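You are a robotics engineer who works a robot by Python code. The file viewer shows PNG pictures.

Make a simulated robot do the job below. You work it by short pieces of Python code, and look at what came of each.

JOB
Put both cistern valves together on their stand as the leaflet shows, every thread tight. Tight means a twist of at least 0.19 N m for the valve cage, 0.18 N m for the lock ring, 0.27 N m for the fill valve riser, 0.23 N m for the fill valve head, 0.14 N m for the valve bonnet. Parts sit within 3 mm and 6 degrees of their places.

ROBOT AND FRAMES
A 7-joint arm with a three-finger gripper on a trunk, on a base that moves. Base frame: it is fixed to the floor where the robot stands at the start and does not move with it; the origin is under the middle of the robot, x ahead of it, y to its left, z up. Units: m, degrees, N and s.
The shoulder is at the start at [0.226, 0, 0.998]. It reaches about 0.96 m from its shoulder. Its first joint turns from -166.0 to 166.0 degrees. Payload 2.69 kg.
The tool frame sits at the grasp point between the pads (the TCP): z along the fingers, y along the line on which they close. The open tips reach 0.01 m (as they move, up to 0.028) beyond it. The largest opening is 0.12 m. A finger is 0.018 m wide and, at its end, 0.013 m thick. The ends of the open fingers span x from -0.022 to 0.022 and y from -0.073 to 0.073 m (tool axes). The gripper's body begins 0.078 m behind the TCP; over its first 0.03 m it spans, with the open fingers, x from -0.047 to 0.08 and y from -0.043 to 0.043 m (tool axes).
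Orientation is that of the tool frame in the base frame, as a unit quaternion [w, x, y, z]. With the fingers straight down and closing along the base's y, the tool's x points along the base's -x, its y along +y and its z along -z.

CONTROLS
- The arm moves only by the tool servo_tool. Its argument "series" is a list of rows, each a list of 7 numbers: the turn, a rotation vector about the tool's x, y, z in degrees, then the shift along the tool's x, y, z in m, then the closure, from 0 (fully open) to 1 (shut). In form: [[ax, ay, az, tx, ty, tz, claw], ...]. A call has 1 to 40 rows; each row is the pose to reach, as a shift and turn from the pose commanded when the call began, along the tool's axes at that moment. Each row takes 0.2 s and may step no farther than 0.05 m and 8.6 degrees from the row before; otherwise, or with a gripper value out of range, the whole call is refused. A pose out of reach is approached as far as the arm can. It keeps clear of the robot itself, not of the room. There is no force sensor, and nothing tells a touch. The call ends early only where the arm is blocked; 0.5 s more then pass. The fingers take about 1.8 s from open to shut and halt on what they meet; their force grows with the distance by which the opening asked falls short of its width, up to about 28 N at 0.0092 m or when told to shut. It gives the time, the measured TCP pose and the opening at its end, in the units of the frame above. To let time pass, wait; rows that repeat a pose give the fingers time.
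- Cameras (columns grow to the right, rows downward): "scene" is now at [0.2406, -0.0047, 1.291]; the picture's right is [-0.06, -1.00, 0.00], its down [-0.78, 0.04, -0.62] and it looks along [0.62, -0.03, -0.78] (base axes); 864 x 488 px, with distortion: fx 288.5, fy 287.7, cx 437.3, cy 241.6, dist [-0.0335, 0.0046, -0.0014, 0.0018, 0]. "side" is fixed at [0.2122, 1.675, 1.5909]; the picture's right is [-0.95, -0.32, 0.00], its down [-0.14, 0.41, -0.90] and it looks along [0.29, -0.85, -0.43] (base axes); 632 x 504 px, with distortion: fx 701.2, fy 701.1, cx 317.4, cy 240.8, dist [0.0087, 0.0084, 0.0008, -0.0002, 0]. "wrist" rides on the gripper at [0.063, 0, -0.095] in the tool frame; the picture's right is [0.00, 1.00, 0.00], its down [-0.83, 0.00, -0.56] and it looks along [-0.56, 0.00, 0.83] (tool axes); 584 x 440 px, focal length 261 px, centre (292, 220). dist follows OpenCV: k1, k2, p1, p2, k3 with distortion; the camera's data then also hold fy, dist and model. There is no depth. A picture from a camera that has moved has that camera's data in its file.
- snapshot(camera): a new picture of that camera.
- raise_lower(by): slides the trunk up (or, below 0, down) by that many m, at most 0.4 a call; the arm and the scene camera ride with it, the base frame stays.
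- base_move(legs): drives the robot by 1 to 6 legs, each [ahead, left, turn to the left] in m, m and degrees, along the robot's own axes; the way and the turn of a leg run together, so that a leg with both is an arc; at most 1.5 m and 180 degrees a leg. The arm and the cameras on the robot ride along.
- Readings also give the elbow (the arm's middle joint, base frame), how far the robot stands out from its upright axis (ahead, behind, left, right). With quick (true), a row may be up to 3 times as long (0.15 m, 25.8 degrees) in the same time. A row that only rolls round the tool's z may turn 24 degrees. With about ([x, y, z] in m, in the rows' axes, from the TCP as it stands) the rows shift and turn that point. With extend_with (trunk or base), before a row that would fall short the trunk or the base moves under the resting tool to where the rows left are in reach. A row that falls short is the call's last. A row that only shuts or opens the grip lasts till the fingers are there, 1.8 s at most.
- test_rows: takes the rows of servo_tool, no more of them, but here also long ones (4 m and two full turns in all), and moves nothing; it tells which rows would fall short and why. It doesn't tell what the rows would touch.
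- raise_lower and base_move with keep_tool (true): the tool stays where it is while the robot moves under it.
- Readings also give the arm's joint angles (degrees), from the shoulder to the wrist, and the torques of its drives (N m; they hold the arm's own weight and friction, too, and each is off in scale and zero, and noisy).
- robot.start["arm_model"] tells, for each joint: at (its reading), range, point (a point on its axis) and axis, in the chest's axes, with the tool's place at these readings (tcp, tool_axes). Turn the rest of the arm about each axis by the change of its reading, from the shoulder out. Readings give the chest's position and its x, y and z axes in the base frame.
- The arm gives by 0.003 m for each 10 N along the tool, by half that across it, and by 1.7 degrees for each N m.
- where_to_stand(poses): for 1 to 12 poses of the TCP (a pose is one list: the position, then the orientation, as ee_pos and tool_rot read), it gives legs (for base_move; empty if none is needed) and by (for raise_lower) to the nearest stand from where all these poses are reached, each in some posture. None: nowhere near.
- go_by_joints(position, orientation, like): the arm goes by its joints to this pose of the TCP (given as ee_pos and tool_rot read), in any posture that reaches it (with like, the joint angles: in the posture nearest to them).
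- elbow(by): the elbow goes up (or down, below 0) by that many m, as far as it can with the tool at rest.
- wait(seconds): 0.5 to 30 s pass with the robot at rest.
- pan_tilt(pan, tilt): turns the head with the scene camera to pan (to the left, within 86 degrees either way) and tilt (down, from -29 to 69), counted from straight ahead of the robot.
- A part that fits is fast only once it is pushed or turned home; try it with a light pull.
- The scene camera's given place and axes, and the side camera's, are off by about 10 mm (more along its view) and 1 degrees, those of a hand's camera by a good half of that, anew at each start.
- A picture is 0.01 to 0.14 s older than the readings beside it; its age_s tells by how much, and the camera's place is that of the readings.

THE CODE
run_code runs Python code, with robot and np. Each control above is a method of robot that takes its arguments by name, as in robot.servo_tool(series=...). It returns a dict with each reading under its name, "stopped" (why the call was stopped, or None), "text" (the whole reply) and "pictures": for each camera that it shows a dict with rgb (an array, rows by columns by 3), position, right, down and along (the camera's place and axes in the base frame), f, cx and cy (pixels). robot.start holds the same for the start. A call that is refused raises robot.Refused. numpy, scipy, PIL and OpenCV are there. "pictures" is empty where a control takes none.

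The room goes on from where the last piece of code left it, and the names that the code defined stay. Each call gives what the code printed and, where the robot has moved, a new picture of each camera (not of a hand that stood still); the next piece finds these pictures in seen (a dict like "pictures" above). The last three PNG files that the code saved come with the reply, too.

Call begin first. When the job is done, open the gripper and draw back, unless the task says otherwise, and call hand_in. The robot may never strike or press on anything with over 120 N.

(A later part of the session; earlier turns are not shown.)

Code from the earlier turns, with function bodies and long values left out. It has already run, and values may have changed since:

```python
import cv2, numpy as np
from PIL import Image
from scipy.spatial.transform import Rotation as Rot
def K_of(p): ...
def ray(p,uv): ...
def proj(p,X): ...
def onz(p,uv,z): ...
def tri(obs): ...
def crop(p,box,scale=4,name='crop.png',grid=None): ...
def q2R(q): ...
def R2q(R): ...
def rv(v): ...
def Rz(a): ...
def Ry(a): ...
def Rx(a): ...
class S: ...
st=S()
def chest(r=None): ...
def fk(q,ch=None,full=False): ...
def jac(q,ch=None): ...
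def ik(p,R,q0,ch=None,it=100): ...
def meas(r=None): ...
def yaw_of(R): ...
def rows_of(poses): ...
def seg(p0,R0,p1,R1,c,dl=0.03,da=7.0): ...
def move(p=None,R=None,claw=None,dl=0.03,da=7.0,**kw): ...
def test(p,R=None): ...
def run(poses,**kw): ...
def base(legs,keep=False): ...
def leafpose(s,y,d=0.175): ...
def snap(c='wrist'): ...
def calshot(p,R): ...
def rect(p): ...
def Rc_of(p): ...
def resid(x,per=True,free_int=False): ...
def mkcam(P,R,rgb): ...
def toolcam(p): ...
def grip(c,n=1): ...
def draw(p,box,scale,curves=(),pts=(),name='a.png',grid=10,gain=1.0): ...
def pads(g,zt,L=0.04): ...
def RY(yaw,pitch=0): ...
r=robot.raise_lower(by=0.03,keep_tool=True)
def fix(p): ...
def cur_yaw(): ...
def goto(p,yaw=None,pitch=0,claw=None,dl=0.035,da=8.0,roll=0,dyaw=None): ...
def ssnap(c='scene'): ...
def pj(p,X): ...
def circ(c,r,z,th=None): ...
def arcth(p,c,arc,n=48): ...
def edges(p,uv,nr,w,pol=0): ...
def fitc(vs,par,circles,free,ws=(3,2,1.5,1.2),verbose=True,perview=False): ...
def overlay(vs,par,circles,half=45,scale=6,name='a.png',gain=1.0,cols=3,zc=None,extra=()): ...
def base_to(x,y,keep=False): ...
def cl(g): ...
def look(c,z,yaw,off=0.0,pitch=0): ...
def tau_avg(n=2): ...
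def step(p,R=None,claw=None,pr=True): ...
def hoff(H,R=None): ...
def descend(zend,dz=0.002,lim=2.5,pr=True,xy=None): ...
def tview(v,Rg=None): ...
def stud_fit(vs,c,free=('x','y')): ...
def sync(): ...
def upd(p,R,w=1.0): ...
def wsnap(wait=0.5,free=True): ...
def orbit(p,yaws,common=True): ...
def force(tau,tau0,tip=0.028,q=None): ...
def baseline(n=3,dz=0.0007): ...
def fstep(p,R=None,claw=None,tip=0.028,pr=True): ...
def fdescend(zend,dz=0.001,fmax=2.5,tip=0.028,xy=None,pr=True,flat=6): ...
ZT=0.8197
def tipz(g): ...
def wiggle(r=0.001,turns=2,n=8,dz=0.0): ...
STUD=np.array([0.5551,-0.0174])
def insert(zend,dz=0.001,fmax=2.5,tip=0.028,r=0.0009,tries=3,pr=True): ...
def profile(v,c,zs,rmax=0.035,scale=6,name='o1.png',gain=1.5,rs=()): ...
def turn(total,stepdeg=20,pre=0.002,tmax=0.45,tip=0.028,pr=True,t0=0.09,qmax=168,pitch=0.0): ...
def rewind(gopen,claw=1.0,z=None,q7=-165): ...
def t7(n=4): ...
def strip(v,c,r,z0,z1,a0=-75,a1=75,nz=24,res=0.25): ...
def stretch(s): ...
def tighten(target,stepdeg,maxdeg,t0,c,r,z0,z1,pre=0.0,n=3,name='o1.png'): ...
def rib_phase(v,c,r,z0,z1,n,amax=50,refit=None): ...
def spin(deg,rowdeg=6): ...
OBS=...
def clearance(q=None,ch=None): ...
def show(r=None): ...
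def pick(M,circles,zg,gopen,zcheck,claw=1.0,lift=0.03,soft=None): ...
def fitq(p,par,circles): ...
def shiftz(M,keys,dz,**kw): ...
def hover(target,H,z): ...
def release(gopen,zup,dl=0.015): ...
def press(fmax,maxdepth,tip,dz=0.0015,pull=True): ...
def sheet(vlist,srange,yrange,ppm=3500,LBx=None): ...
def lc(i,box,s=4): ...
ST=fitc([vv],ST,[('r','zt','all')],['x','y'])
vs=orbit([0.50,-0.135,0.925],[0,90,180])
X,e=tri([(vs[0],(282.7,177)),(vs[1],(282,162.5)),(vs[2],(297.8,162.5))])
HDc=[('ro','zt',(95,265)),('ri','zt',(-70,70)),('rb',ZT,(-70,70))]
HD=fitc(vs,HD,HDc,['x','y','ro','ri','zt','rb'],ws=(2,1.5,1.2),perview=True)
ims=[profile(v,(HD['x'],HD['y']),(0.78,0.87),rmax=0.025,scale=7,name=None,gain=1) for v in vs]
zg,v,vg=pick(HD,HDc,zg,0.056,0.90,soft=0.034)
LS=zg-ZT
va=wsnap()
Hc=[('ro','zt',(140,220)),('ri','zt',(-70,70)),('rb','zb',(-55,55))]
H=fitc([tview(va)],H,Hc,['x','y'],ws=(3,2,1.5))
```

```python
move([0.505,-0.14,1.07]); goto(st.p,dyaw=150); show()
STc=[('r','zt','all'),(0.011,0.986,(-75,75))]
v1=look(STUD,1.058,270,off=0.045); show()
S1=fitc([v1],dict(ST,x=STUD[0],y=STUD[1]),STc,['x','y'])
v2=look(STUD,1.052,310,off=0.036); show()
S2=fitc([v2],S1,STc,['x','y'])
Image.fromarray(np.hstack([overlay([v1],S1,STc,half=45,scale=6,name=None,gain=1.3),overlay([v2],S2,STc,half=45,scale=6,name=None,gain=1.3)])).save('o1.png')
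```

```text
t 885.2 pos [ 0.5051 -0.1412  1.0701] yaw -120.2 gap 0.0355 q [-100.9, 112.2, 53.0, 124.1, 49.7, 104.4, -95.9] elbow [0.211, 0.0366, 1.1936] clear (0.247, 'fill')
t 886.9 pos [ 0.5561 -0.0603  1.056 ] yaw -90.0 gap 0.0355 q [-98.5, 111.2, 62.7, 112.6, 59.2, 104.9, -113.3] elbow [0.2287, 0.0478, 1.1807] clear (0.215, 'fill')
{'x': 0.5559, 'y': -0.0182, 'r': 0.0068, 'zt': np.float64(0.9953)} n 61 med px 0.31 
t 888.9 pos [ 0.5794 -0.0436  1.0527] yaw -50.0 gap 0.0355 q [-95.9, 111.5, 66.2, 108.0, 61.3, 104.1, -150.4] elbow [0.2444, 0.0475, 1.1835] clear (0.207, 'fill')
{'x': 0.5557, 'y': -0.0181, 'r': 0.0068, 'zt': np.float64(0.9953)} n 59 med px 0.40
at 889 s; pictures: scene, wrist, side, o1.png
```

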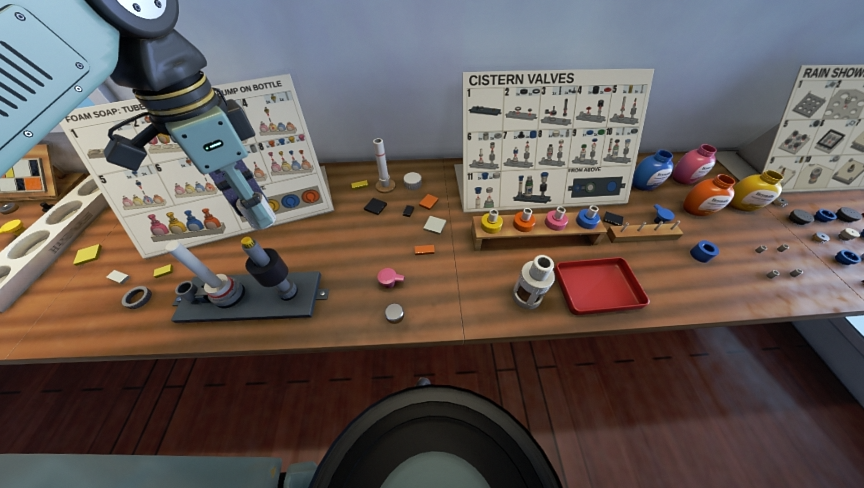

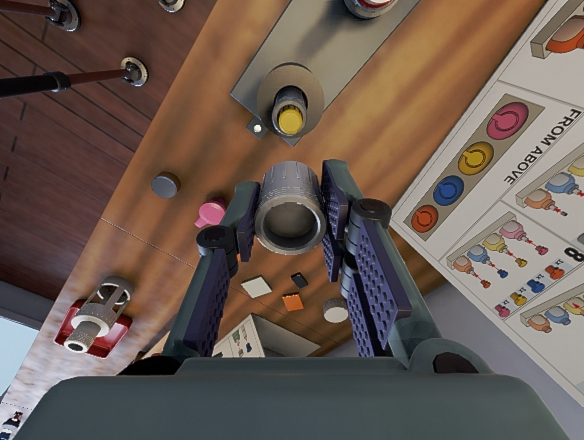

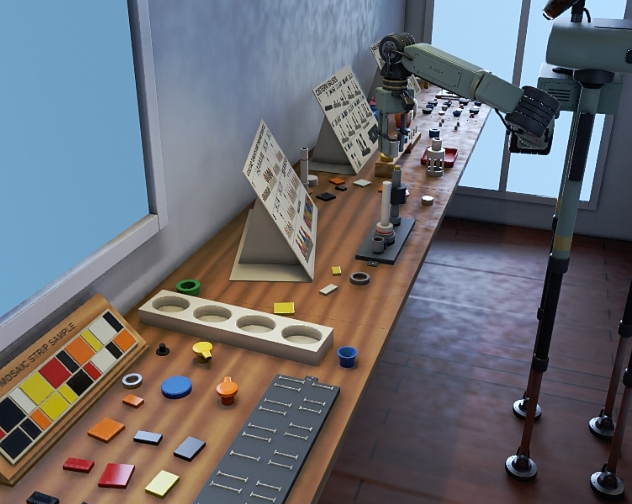

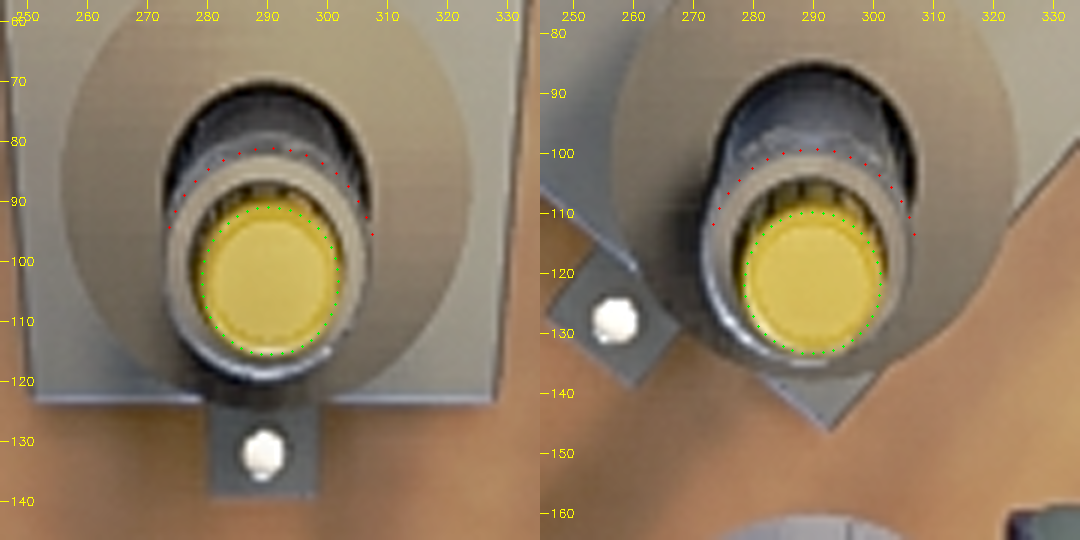

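```python
c=np.array([0.5554,-0.0180])
goto(st.p,320)
v3=hover(c,H,0.9953+LS+0.004); show()
baseline(); 
ok=fdescend(0.986+LS+0.003,dz=0.002,fmax=2.5,tip=LS)
ok=insert(0.986+LS-0.016,dz=0.001,fmax=3,tip=LS,tries=2); print(ok)
v=wsnap(0,False); overlay([tview(v)],H,Hc,half=70,scale=5,name='o1.png'); None
```

```text
hover: held at [ 0.5552 -0.0174] target [ 0.5554 -0.018 ]
t 892.2 pos [ 0.5546 -0.0167  1.0378] yaw -39.9 gap 0.0355 q [-101.8, 111.5, 67.9, 109.7, 61.6, 101.9, -155.3] elbow [0.2091, 0.0428, 1.1811] clear (0.205, 'fill')
cmd [ 0.5554 -0.0173  1.036 ] z 1.0367 d [ 0.  -0.3  0.7] F [-0.1  0.1  0.6] rot [ 0.  -0.   0.1] gap 0.0355 t7 0.09
cmd [ 0.5554 -0.0173  1.034 ] z 1.0342 d [1.8 0.4 0.2] F [-0.2  0.1 -0.1] rot [ 0.  -0.   0.1] gap 0.0355 t7 0.07
cmd [ 0.5554 -0.0173  1.032 ] z 1.0312 d [-0.4  0.3 -0.8] F [-0.2 -0.2 -0.1] rot [ 0.  -0.   0.1] gap 0.0355 t7 0.13
cmd [ 0.5554 -0.0173  1.03  ] z 1.0298 d [ 0.5 -0.8 -0.2] F [-0.  -0.2 -0.6] rot [ 0.  -0.   0.1] gap 0.0355 t7 0.07
cmd [ 0.5554 -0.0173  1.028 ] z 1.0278 d [-0.2  1.1 -0.2] F [-0.3 -0.  -0. ] rot [ 0.  -0.   0.1] gap 0.0355 t7 0.09
cmd [ 0.5554 -0.0173  1.0275] z 1.0286 d [-0.5 -0.   1.1] F [-0.1  0.1 -0.1] rot [ 0.  -0.   0.1] gap 0.0355 t7 0.08
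cmd [ 0.5554 -0.0173  1.0265] z 1.0264 d [-0.5 -0.6 -0.1] F [-0.1 -0.2 -0.2] rot [ 0.  -0.   0.1] gap 0.0355 t7 0.09
cmd [ 0.5554 -0.0173  1.0255] z 1.0258 d [-0.7 -0.6  0.3] F [-0.2 -0.1 -0.3] rot [ 0.  -0.   0.1] gap 0.0355 t7 0.08
cmd [ 0.5554 -0.0173  1.0245] z 1.0239 d [-0.1  0.1 -0.6] F [-0.2 -0.1 -0.3] rot [ 0.  -0.   0.1] gap 0.0355 t7 0.09
cmd [ 0.5554 -0.0173  1.0235] z 1.0238 d [0.2 1.2 0.3] F [-0.2 -0.2 -0.4] rot [ 0.  -0.   0.1] gap 0.0355 t7 0.08
cmd [ 0.5554 -0.0173  1.0225] z 1.0237 d [0.2 1.2 1.2] F [ 0.1 -0.  -0.3] rot [ 0.  -0.   0.1] gap 0.0355 t7 0.08
cmd [ 0.5554 -0.0173  1.0215] z 1.0219 d [ 1.2 -0.7  0.4] F [-0.3  0.3  0.2] rot [ 0.  -0.   0.1] gap 0.0355 t7 0.14
cmd [ 0.5554 -0.0173  1.0205] z 1.0204 d [-0.1  0.2 -0.1] F [-1.8  0.4  0.8] rot [-0.1  0.1  0.1] gap 0.0355 t7 0.07
cmd [ 0.5554 -0.0173  1.0195] z 1.0194 d [-0.4  0.4 -0.1] F [-1.3  0.6  0.4] rot [ 0.  -0.   0.1] gap 0.0355 t7 0.09
cmd [ 0.5554 -0.0173  1.0185] z 1.0174 d [-0.2  1.3 -1.1] F [-2.3  0.3 -0.9] rot [ 0.  -0.   0.1] gap 0.0355 t7 0.1
cmd [ 0.5554 -0.0173  1.0175] z 1.0174 d [-0.1  1.2 -0.1] F [-3.1  2.2  0.7] rot [0.  0.1 0.1] gap 0.0355 t7 0.04
cmd [ 0.5554 -0.0173  1.0165] z 1.0174 d [-0.1  1.2  0.9] F [-3.7  2.6  3.5] rot [0.  0.1 0.1] gap 0.0355 t7 0.03
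force stop at z 1.0174 [-3.7  2.6  3.5]
after wiggle: z 1.0174 d [-0.1  1.2  0.9] F [-2.9  1.   2.6]
after wiggle: z 1.0174 d [-0.1  1.2  0.9] F [-3.3  0.5  5.2]
False
at 910 s; pictures: scene, wrist, side, o1.png
```

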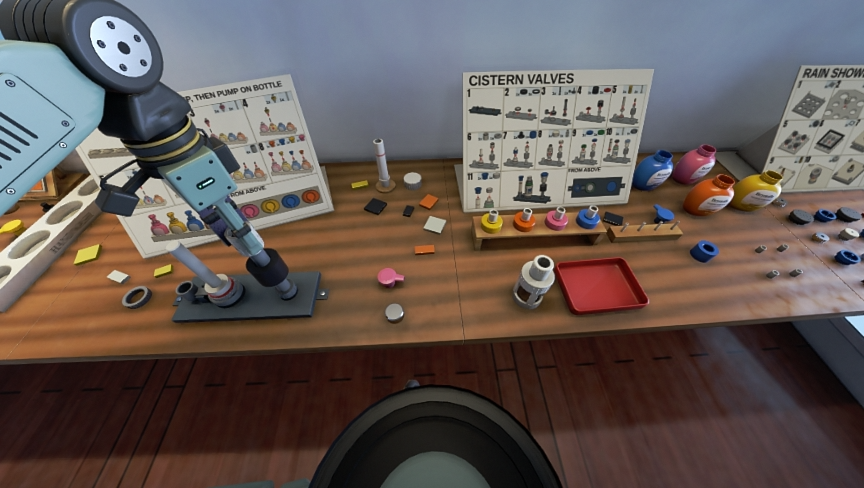

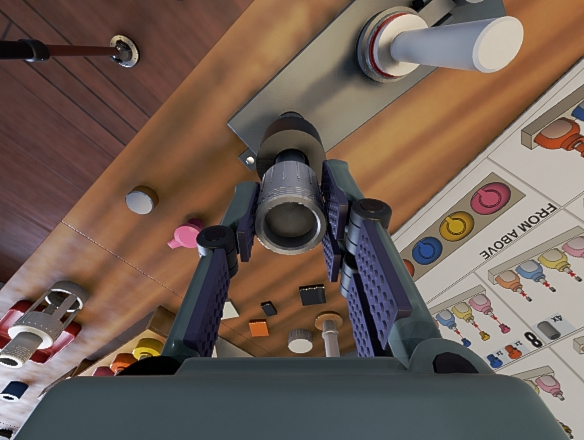

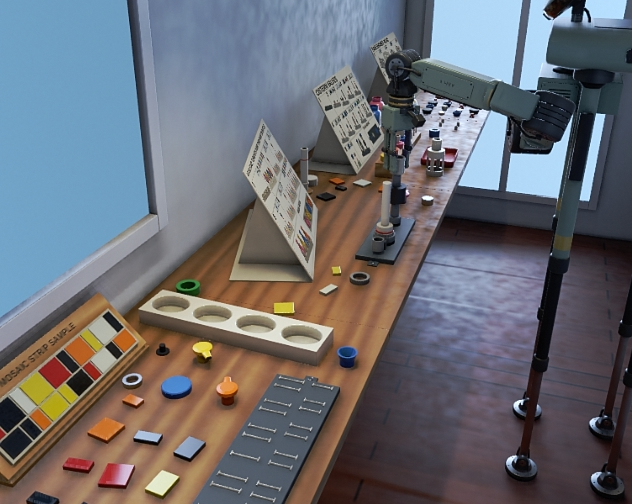

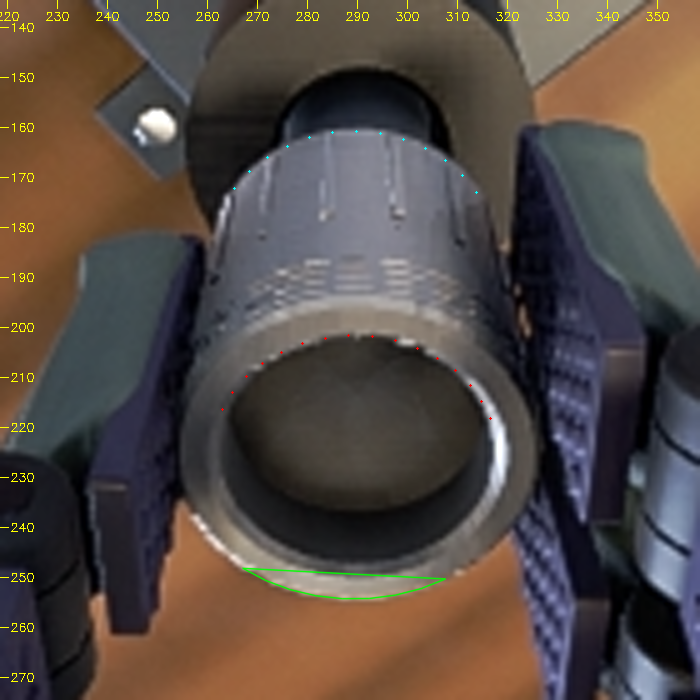

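```python
move(st.p+[-0.0007,0.0004,0]); 
v=wsnap(0,False); print('riser phase',rib_phase(v,STUD,0.0174,0.843,0.856,12,refit=0.857))
r=turn(320,stepdeg=30,pre=0.0018,tmax=0.25,tip=LS,t0=0.095,pitch=0.002); print(r); show()
```

```text
riser phase (np.float64(26.979052000527076), np.float64(0.2411698217642355))
Traceback (most recent call last):
  File "code102", line 3, in <module>
    r=turn(320,stepdeg=30,pre=0.0018,tmax=0.25,tip=LS,t0=0.095,pitch=0.002); print(r); show()
  File "code61", line 9, in turn
    R=Rz(-s)@st.R; run([(np.r_[st.p[:2],zf-pre],R,st.claw)]); done+=s
                   ~~~^^^^^^^^^^^^^^^^^^^^^^^^^^^^^^^^^^^^^^
  File "code6", line 5, in run
    r=robot.servo_tool(series=rows_of(ch),**kw); st.r=r
Refused: row 1 steps farther than a row can; nothing moved
at 911 s; pictures: scene, wrist, side
```

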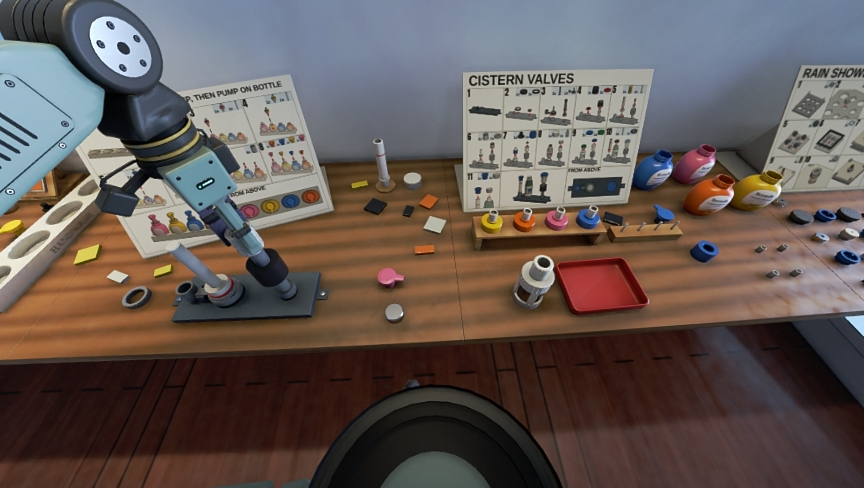

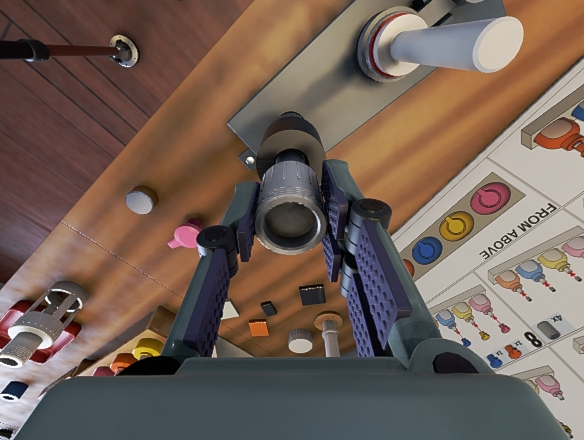

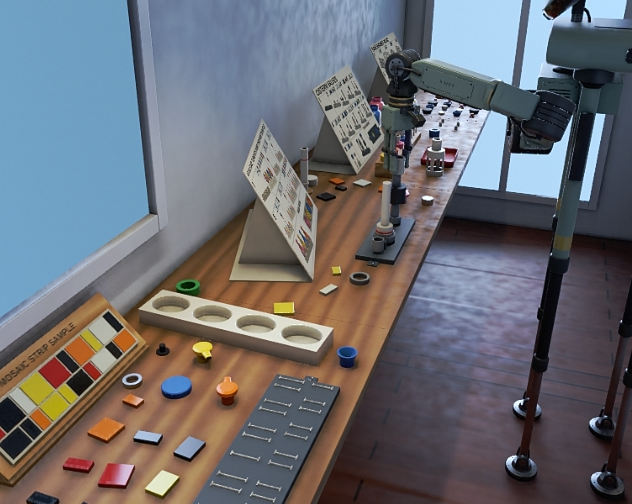

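```python
r=turn(320,stepdeg=20,pre=0.0018,tmax=0.25,tip=LS,t0=0.095,pitch=0.002); print(r); show()
```

```text
turned 20 q7 -137.2 z 1.0173 d [0.6 1.  1.8] F [ 0.5 -1.4  4.6] rot [-0.  -0.   0.4] T 0.02 gap 0.0355
turned 40 q7 -117.4 z 1.0172 d [0.8 1.  1.8] F [0.7 0.1 4.9] rot [-0.  -0.   0.3] T 0.07 gap 0.0355
turned 60 q7 -97.2 z 1.0171 d [0.9 1.  1.8] F [ 2.7 -0.2  2.2] rot [0.1 0.1 0.1] T 0.01 gap 0.0355
turned 80 q7 -77.0 z 1.0170 d [1.  0.9 1.8] F [3.1 0.1 2.3] rot [ 0.1 -0.1  0.1] T 0.02 gap 0.0355
turned 100 q7 -56.9 z 1.0164 d [ 0.2 -1.3  1.3] F [ 2.9 -0.3  4.7] rot [ 0.3 -0.4  0.1] T -0.01 gap 0.0355
turned 120 q7 -38.0 z 1.0162 d [ 0.3 -1.4  1.5] F [0.4 0.4 4.1] rot [ 0.3 -0.4  0.4] T 0.08 gap 0.0355
turned 140 q7 -17.4 z 1.0161 d [ 0.4 -1.5  1.6] F [-0.2 -2.   4.6] rot [-0.  -0.2  0.2] T 0.04 gap 0.0355
turned 160 q7 2.7 z 1.0160 d [ 0.3 -1.6  1.7] F [-0.2 -2.5  4.5] rot [-0.3 -0.3  0. ] T 0.05 gap 0.0355
turned 180 q7 22.8 z 1.0159 d [ 0.3 -1.7  1.8] F [-0.2 -2.4  4.9] rot [-0.3 -0.  -0. ] T 0.07 gap 0.0355
turned 200 q7 43.1 z 1.0158 d [ 0.1 -1.7  1.8] F [ 0.1 -2.5  4.4] rot [-0.4 -0.2 -0. ] T 0.05 gap 0.0355
turned 220 q7 62.6 z 1.0157 d [-0.1 -1.7  1.8] F [ 1.4 -2.   4.5] rot [-0.1 -0.2  0.4] T 0.04 gap 0.0355
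turned 240 q7 82.1 z 1.0156 d [-0.2 -1.7  1.8] F [ 2.  -2.3  3.9] rot [-0.2 -0.1  0.3] T 0.05 gap 0.0355
turned 260 q7 102.4 z 1.0154 d [-0.4 -1.6  1.7] F [ 1.7 -2.2  5.3] rot [-0.2  0.   0.2] T 0.04 gap 0.0355
turned 280 q7 122.4 z 1.0153 d [-0.4 -1.5  1.8] F [-0.5 -2.1  5.3] rot [-0.4 -0.   0.3] T 0.07 gap 0.0355
turned 300 q7 142.6 z 1.0156 d [ 0.7 -1.   2.2] F [ 0.2 -1.8  4.4] rot [-0.1 -0.   0.4] T 0.04 gap 0.0355
turned 320 q7 161.3 z 1.0155 d [ 0.7 -0.8  2. ] F [ 0.6 -1.2  4.4] rot [-0.1  0.1  0.4] T 0.05 gap 0.0355
(320, 0.04500000000000001)
t 921.0 pos [ 0.5554 -0.0177  1.0155] yaw 0.5 gap 0.0355 q [-99.9, 104.8, 66.4, 111.8, 66.6, 105.4, 161.3] elbow [0.2194, 0.059, 1.1438] clear (0.179, 'fill')
at 921 s; pictures: scene, wrist, side
```

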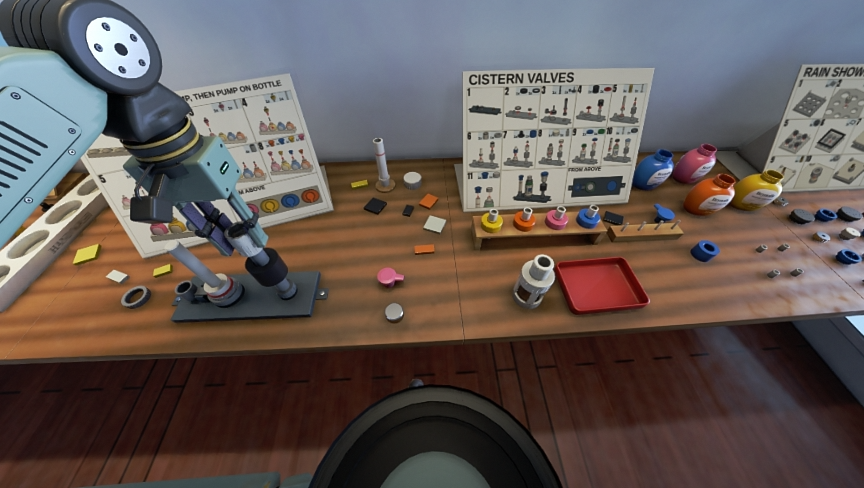

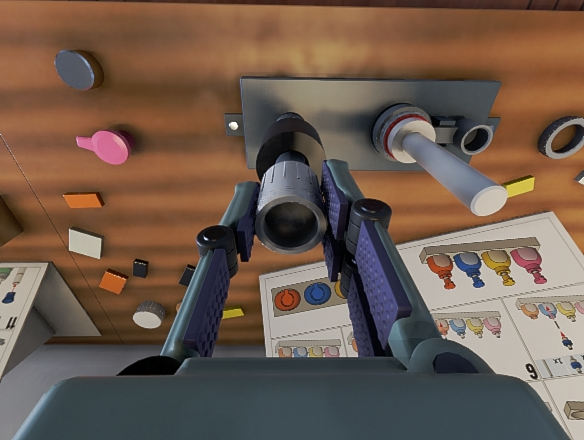

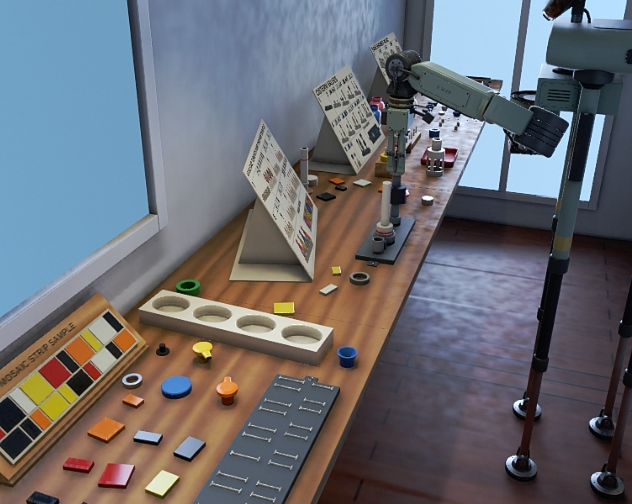

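```python
move(st.p+[0.0003,-0.0005,0])
total=320
for k in range(4):
    t0=rewind(0.056); print('t0',t0,'gap',st.r['finger_gap'])
    d,T=turn(330,stepdeg=20,pre=0.0008,tmax=0.15,tip=LS,t0=0.095,pitch=0.002,pr=False); total+=d
    print('stroke',k,'turned',d,'T %.2f'%T,'z',st.r['ee_pos'][2],'F',force(st.r['joint torques'],st.tau0,LS).round(1),'total',total)
    if T>0.15: break
show()
```

```text
t0 0.12 gap 0.0346
stroke 0 turned 330 T 0.01 z 1.0144 F [ 0.7 -2.1  0.3] total 650
t0 0.1 gap 0.0353
stroke 1 turned 330 T 0.05 z 1.011 F [-1.1 -3.4  3.2] total 980
t0 0.10500000000000001 gap 0.0353
stroke 2 turned 330 T 0.05 z 1.0098 F [ 0.4 -0.1 -0.9] total 1310
t0 0.11000000000000001 gap 0.0355
stroke 3 turned 160 T 0.15 z 1.0087 F [3.1 0.7 1.5] total 1470
t 991.2 pos [ 0.5548 -0.0158  1.0087] yaw 166.2 gap 0.0355 q [-100.9, 106.2, 68.0, 112.6, 66.1, 102.8, -3.7] elbow [0.2121, 0.0561, 1.1487] clear (0.176, 'fill')
at 991 s; pictures: scene, wrist, side
```

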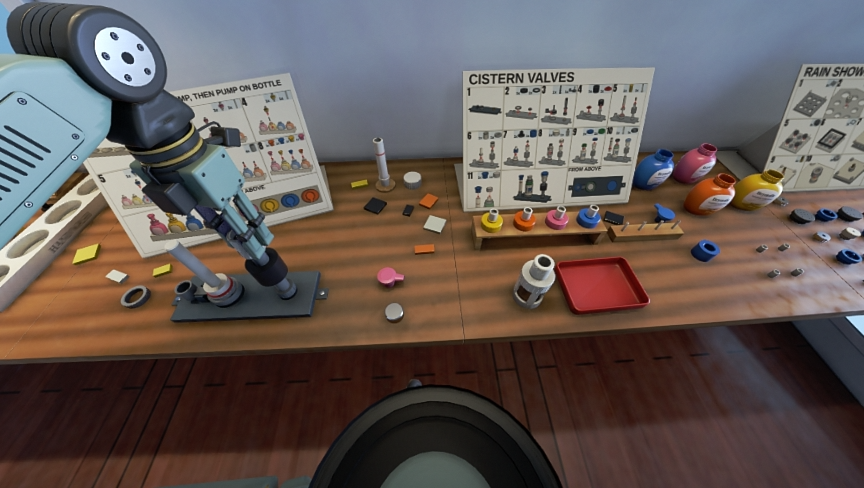

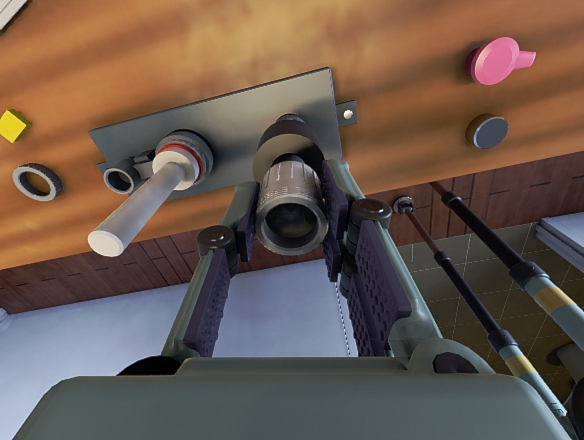

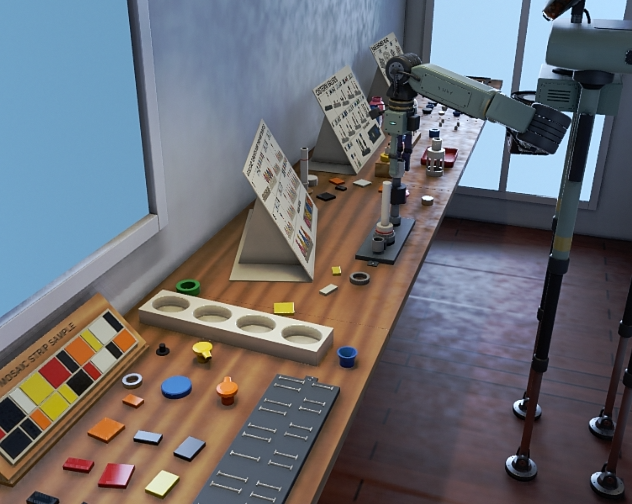

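```python
def headstrip(v,r=0.018,z0=-0.037,z1=-0.012): return strip(tview(v),(0,0),r,z0,z1)
def tight2(target,stepdeg,maxdeg,t0=0.095,r=0.018,z0=-0.037,z1=-0.012,nr=16,n=3,pre=0.0005,name='o1.png',riser=False):
    done=0; hist=[]; zf=st.r['ee_pos'][2]; v=wsnap(0,False); ims=[headstrip(v,r,z0,z1)]; views=[v]
    while done<maxdeg and st.r['joint angles'][6]+stepdeg<169:
        run([(np.r_[st.p[:2],zf-pre],Rz(-stepdeg)@st.R,st.claw)]); done+=stepdeg
        Tm=st.r['joint torques'][6]-t0; T=t7(n)-t0
        m=meas(); a=np.degrees(Rot.from_matrix(m[1]@st.R.T).as_rotvec())
        v=wsnap(0,False); ims.append(headstrip(v,r,z0,z1)); views.append(v)
        ph=rib_phase(tview(v),(0,0),r,z0,z1,nr)
        print('turned',done,'q7',st.r['joint angles'][6],'z %.4f'%m[0][2],'T first %.2f avg %.3f'%(Tm,T),'twist %.2f'%a[2],'gap',st.r['finger_gap'],'in-hand phase %.1f (%.1f)'%ph,('riser %.1f (%.1f)'%rib_phase(v,STUD,0.0174,0.843,0.856,12) if riser else ''))
        hist.append(T)
        if T>=target: break
    Image.fromarray(cv2.resize(np.hstack([np.vstack([cv2.resize(i,(400,50)) for i in ims]),np.vstack([stretch(cv2.resize(i,(400,50))) for i in ims])]),None,fx=1.2,fy=1.2)).save(name)
    return hist,views
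h,tv=tight2(0.42,5,60,riser=True)
```

```text
turned 5 q7 0.9 z 1.0087 T first 0.20 avg 0.148 twist 0.07 gap 0.0348 in-hand phase 20.8 (2.1) riser 28.3 (0.9)
turned 10 q7 6.2 z 1.0087 T first 0.18 avg 0.158 twist 0.30 gap 0.0348 in-hand phase 21.3 (2.4) riser 24.6 (0.9)
turned 15 q7 11.1 z 1.0087 T first 0.25 avg 0.178 twist -0.12 gap 0.0348 in-hand phase 21.8 (2.6) riser 28.1 (0.8)
turned 20 q7 16.3 z 1.0087 T first 0.23 avg 0.172 twist 0.24 gap 0.0348 in-hand phase 22.5 (2.4) riser 25.0 (0.9)
turned 25 q7 21.1 z 1.0086 T first 0.21 avg 0.182 twist 0.06 gap 0.0348 in-hand phase 1.2 (2.4) riser 21.4 (0.6)
turned 30 q7 25.9 z 1.0085 T first 0.23 avg 0.192 twist -0.09 gap 0.0348 in-hand phase 3.9 (2.2) riser 25.2 (1.0)
turned 35 q7 31.5 z 1.0084 T first 0.28 avg 0.212 twist 0.29 gap 0.0353 in-hand phase 7.3 (2.1) riser 26.0 (0.8)
turned 40 q7 36.2 z 1.0099 T first 0.28 avg 0.212 twist 0.36 gap 0.0353 in-hand phase 11.0 (2.0) riser 23.5 (0.6)
turned 45 q7 41.0 z 1.0098 T first 0.23 avg 0.188 twist 0.13 gap 0.0346 in-hand phase 14.6 (1.8) riser 22.9 (0.5)
turned 50 q7 45.6 z 1.0097 T first 0.28 avg 0.208 twist 0.10 gap 0.0346 in-hand phase 18.3 (1.2) riser 25.0 (0.5)
turned 55 q7 51.2 z 1.0096 T first 0.25 avg 0.202 twist 0.24 gap 0.0346 in-hand phase 22.0 (1.2) riser 22.8 (0.3)
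turned 60 q7 55.7 z 1.0096 T first 0.33 avg 0.235 twist 0.31 gap 0.0346 in-hand phase 0.1 (1.0) riser 25.8 (0.5)
at 1009 s; pictures: scene, wrist, side, o1.png
```

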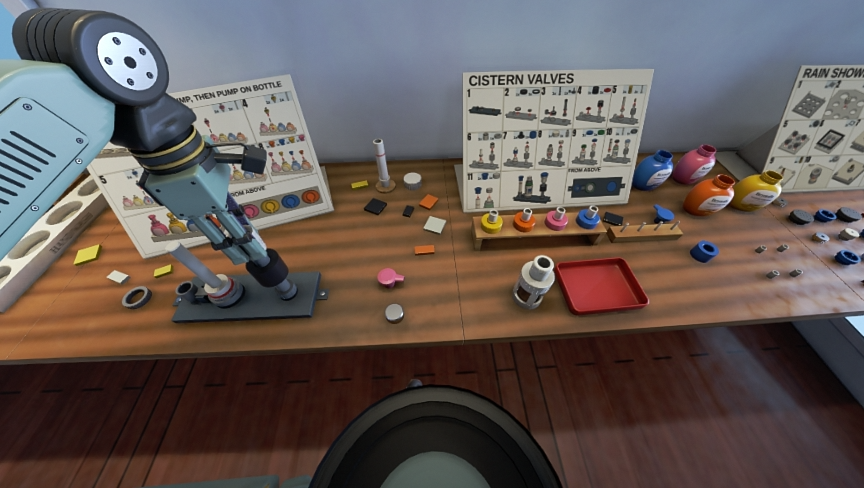

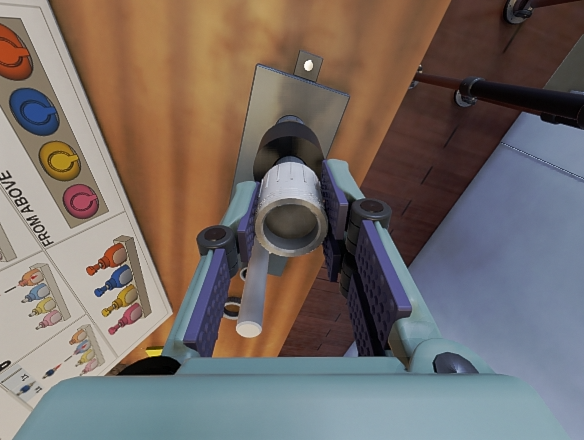

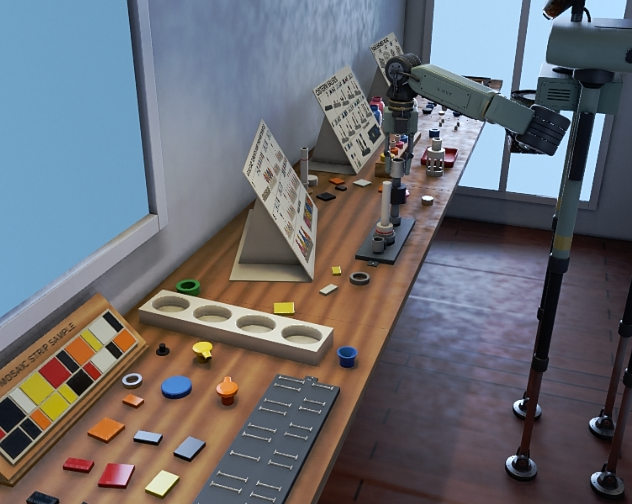

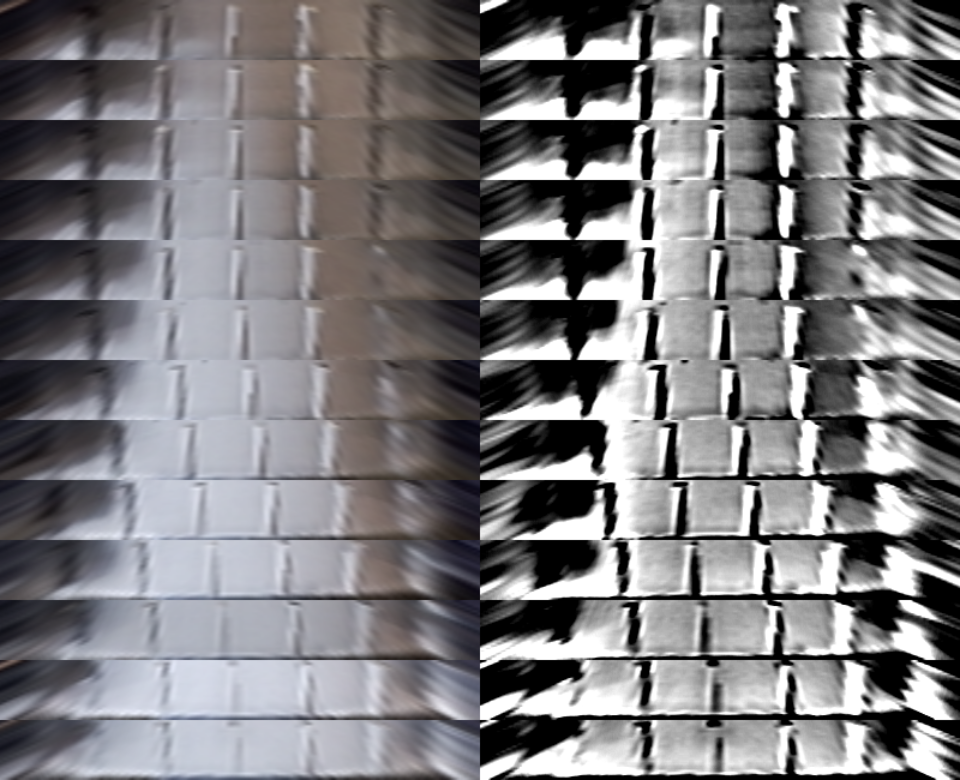

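```python
h,tv2=tight2(0.45,10,100,n=1,riser=True,pre=0.0)
```

```text
turned 10 q7 66.4 z 1.0087 T first 0.27 avg 0.265 twist 0.60 gap 0.0346 in-hand phase 5.9 (0.7) riser 27.5 (0.3)
turned 20 q7 75.4 z 1.0087 T first 0.29 avg 0.285 twist 0.63 gap 0.0353 in-hand phase 13.3 (0.5) riser 25.9 (0.2)
turned 30 q7 86.5 z 1.0092 T first 0.26 avg 0.255 twist 0.47 gap 0.035 in-hand phase 22.2 (0.5) riser 21.4 (0.2)
turned 40 q7 95.6 z 1.0103 T first 0.31 avg 0.305 twist 0.95 gap 0.035 in-hand phase 9.3 (1.0) riser 21.3 (0.3)
turned 50 q7 105.8 z 1.0092 T first 0.31 avg 0.315 twist 0.67 gap 0.035 in-hand phase 18.2 (1.6) riser 24.1 (0.4)
turned 60 q7 115.9 z 1.0095 T first 0.25 avg 0.245 twist 0.73 gap 0.035 in-hand phase 5.9 (2.5) riser 20.8 (0.7)
turned 70 q7 125.0 z 1.0107 T first 0.31 avg 0.305 twist 0.79 gap 0.035 in-hand phase 17.4 (2.6) riser 27.0 (0.4)
turned 80 q7 135.8 z 1.0108 T first 0.31 avg 0.305 twist 1.03 gap 0.0352 in-hand phase 2.8 (3.1) riser 23.6 (0.5)
turned 90 q7 145.5 z 1.0110 T first 0.28 avg 0.275 twist 0.51 gap 0.0349 in-hand phase 14.3 (3.1) riser 19.9 (0.7)
turned 100 q7 154.5 z 1.0110 T first 0.27 avg 0.265 twist 0.84 gap 0.0349 in-hand phase 2.6 (2.8) riser 25.9 (0.7)
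at 1016 s; pictures: scene, wrist, side, o1.png
```

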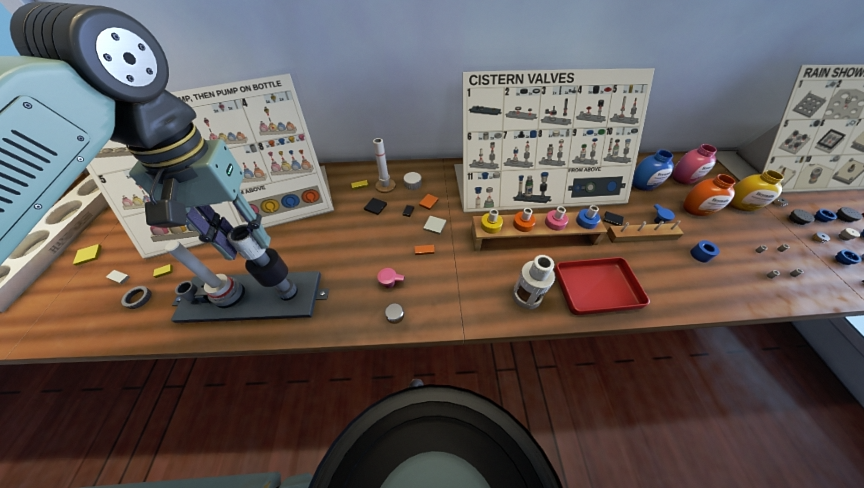

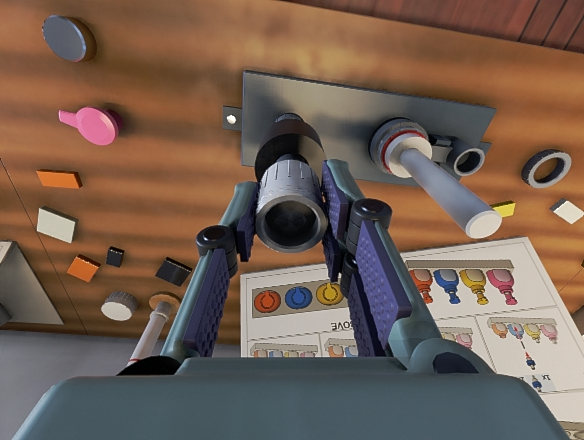

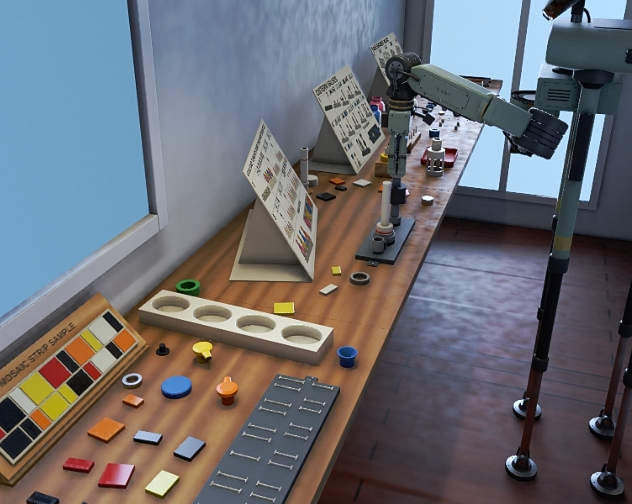

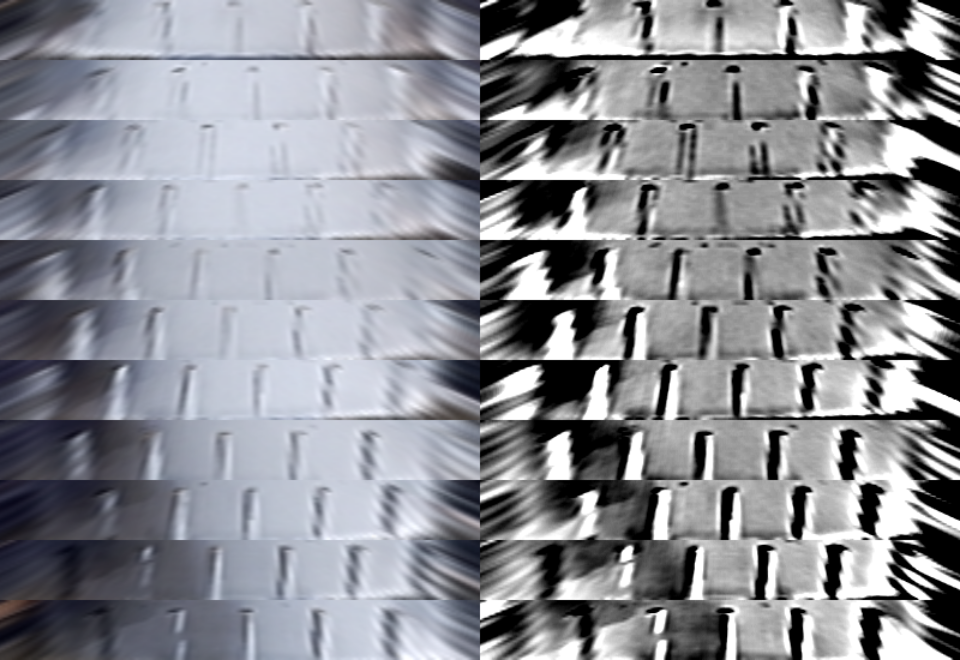

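```python
def wphase(v,c,r,z0,z1,n):
    return rib_phase(v,c,r,z0,z1,n)
zc=st.r['ee_pos'][2]; run([(np.r_[st.p[:2],zc],st.R,st.claw)]); grip(cl(0.056))
move(np.r_[st.p[:2],1.007],dl=0.004); goto(st.p,dyaw=175)
va=wsnap(); ca=va['tcp'][0][:2]
print('before: head',rib_phase(va,STUD,0.018,0.972,0.995,16),'riser',rib_phase(va,STUD,0.0174,0.843,0.856,12))
yaw0=cur_yaw(); goto(st.p,dyaw=120)
t0=t7(4); grip(1.0); st.r=robot.wait(seconds=0.5); print('t0',t0,'gap',st.r['finger_gap'])
for k in range(4):
    T=spin(30,15); m=meas(); print('T %.2f'%(T-0.095),'twist %.2f'%np.degrees(Rot.from_matrix(m[1]@st.R.T).as_rotvec())[2],st.r['finger_gap'])
grip(cl(0.056)); vb=wsnap()
print('yaw',yaw0,cur_yaw(),'after: head',rib_phase(vb,STUD,0.018,0.972,0.995,16),'riser',rib_phase(vb,STUD,0.0174,0.843,0.856,12))
Image.fromarray(np.hstack([crop(x,(230,100,350,270),4,None,10) for x in (va,vb)])).save('o2.png')
```

```text
before: head (np.float64(9.39600762336745), np.float64(1.5286196642670342)) riser (np.float64(22.47544807051988), np.float64(0.5489396024062841))
t0 0.11499999999999999 gap 0.0352
T 0.29 twist 0.35 0.0348
T 0.25 twist 0.56 0.0354
T 0.25 twist 0.76 0.0349
T 0.32 twist 0.92 0.0349
yaw -178.96861230740737 -179.00651710912226 after: head (np.float64(4.345758107854401), np.float64(2.01273420737428)) riser (np.float64(19.36612522553625), np.float64(0.7219302361578164))
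at 1032 s; pictures: scene, wrist, side, o2.png
```

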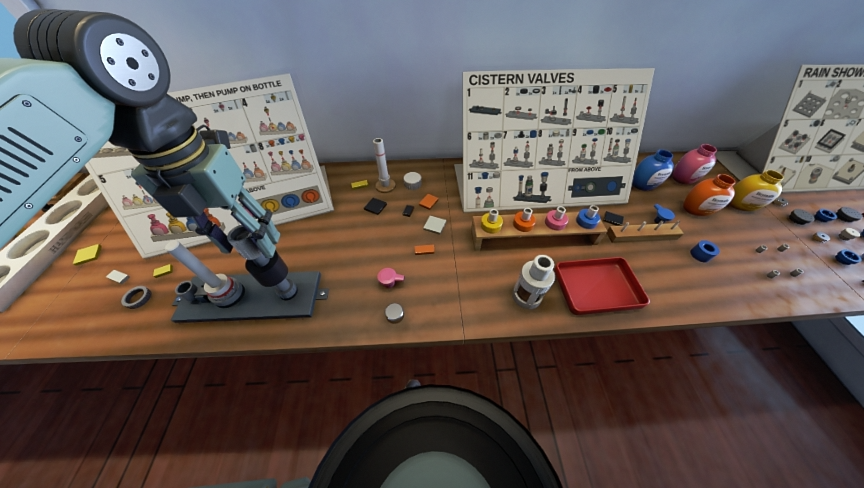

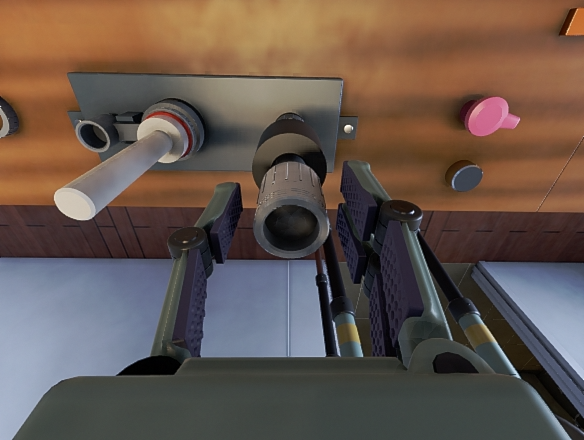

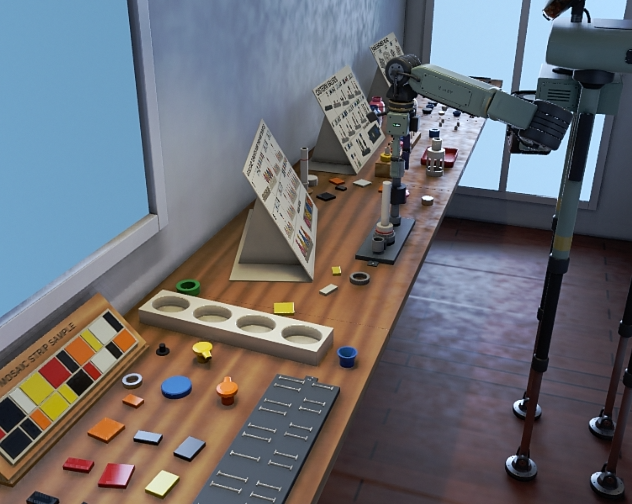

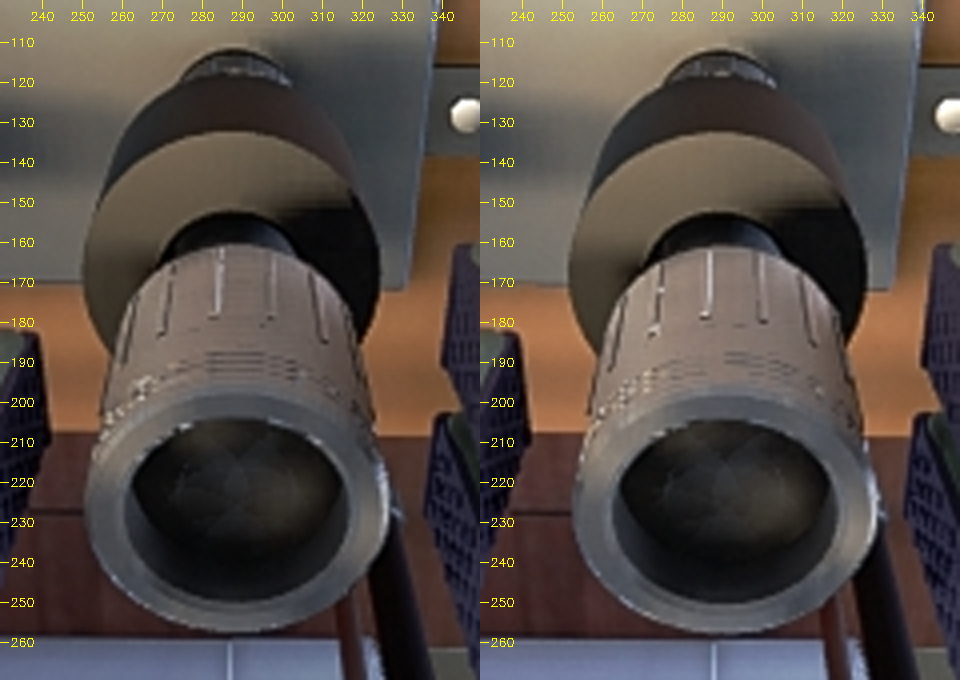

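```python
move([st.p[0],st.p[1],1.075],dl=0.015); OBS['fill']=(STUD,0.03,1.012)
vs=orbit([0.5552,-0.0175,1.075],[180,90,0])
HDt=[('ro','zt',(95,265)),('ri','zt',(-70,70))]
HD2=fitc(vs,dict(HD,x=0.5552,y=-0.0175,zt=1.011),HDt,['x','y','zt'],perview=True)
overlay(vs,HD2,HDt,half=45,scale=5,name='o1.png')
goto([0.555,-0.12,1.09],0); show()
base_to(0.04,0.72); show()
goto([0.78,0.76,1.02],0); v=wsnap(); show()
```

```text
{'x': 0.5554, 'y': -0.0183, 'ro': 0.0178, 'ri': 0.0138, 'zt': 1.0111, 'rb': 0.0178} n 116 med px 0.17 [[0.2, -0.2, -0.1], [-0.4, 0.1, 0.4], [0.1, 0.0, -0.1]]
t 1042.5 pos [ 0.5546 -0.1205  1.0899] yaw 0.0 gap 0.0561 q [-92.3, 111.8, 56.0, 113.6, 54.7, 109.0, 145.9] elbow [0.2627, 0.0432, 1.1872] clear (0.218, 'fill')
base [0.0374, 0.7113, -0.1] None
t 1050.5 pos [0.5697 0.8776 1.0918] yaw 0.0 gap 0.0561 q [-92.3, 111.7, 56.1, 113.5, 54.6, 109.0, 146.0] elbow [0.275, 1.0439, 1.1882] clear (0.578, 'flush')
t 1053.6 pos [0.7796 0.7608 1.0196] yaw 0.0 gap 0.0561 q [-53.1, 110.8, 78.4, 88.7, 69.0, 101.1, 140.3] elbow [0.4898, 0.9593, 1.1682] clear (0.578, 'flush')
at 1054 s; pictures: scene, wrist, side, o1.png
```

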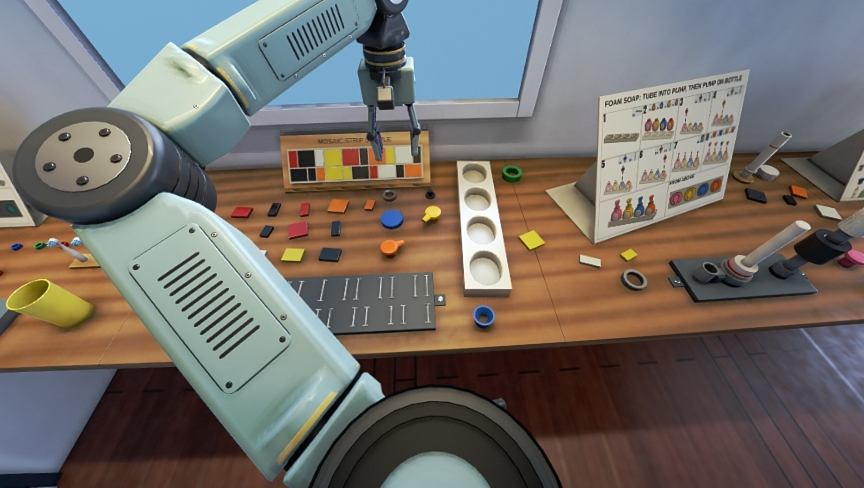

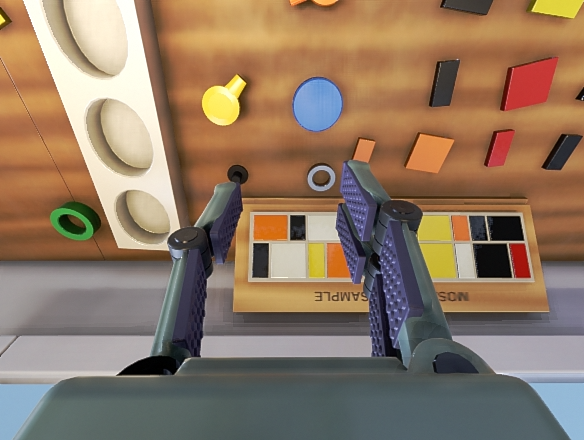

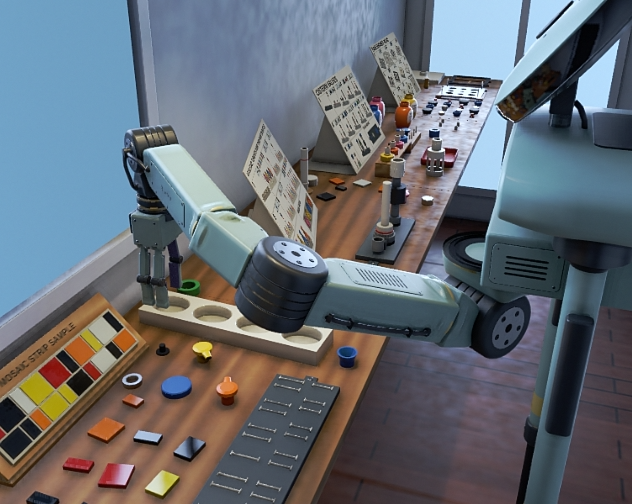

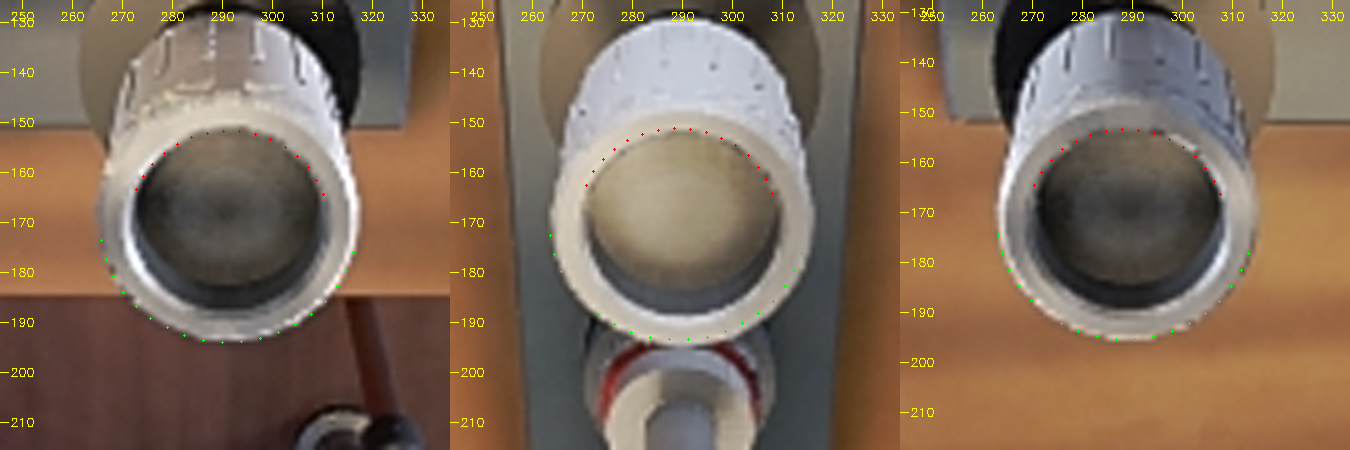

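```python
goto([0.8414,0.7983,0.95],0); 
vs=orbit([0.8414,0.7983,0.895],[120,60,0]); show()
Image.fromarray(np.hstack([crop(v,(245,125,335,215),5,None,10) for v in vs])).save('o1.png')
```

```text
t 1063.5 pos [0.8423 0.7999 0.8945] yaw -0.1 gap 0.0561 q [-49.5, 100.8, 88.6, 81.0, 79.5, 92.9, 148.4] elbow [0.5178, 0.9596, 1.1038] clear (0.578, 'flush')
at 1063 s; pictures: scene, wrist, side, o1.png
```

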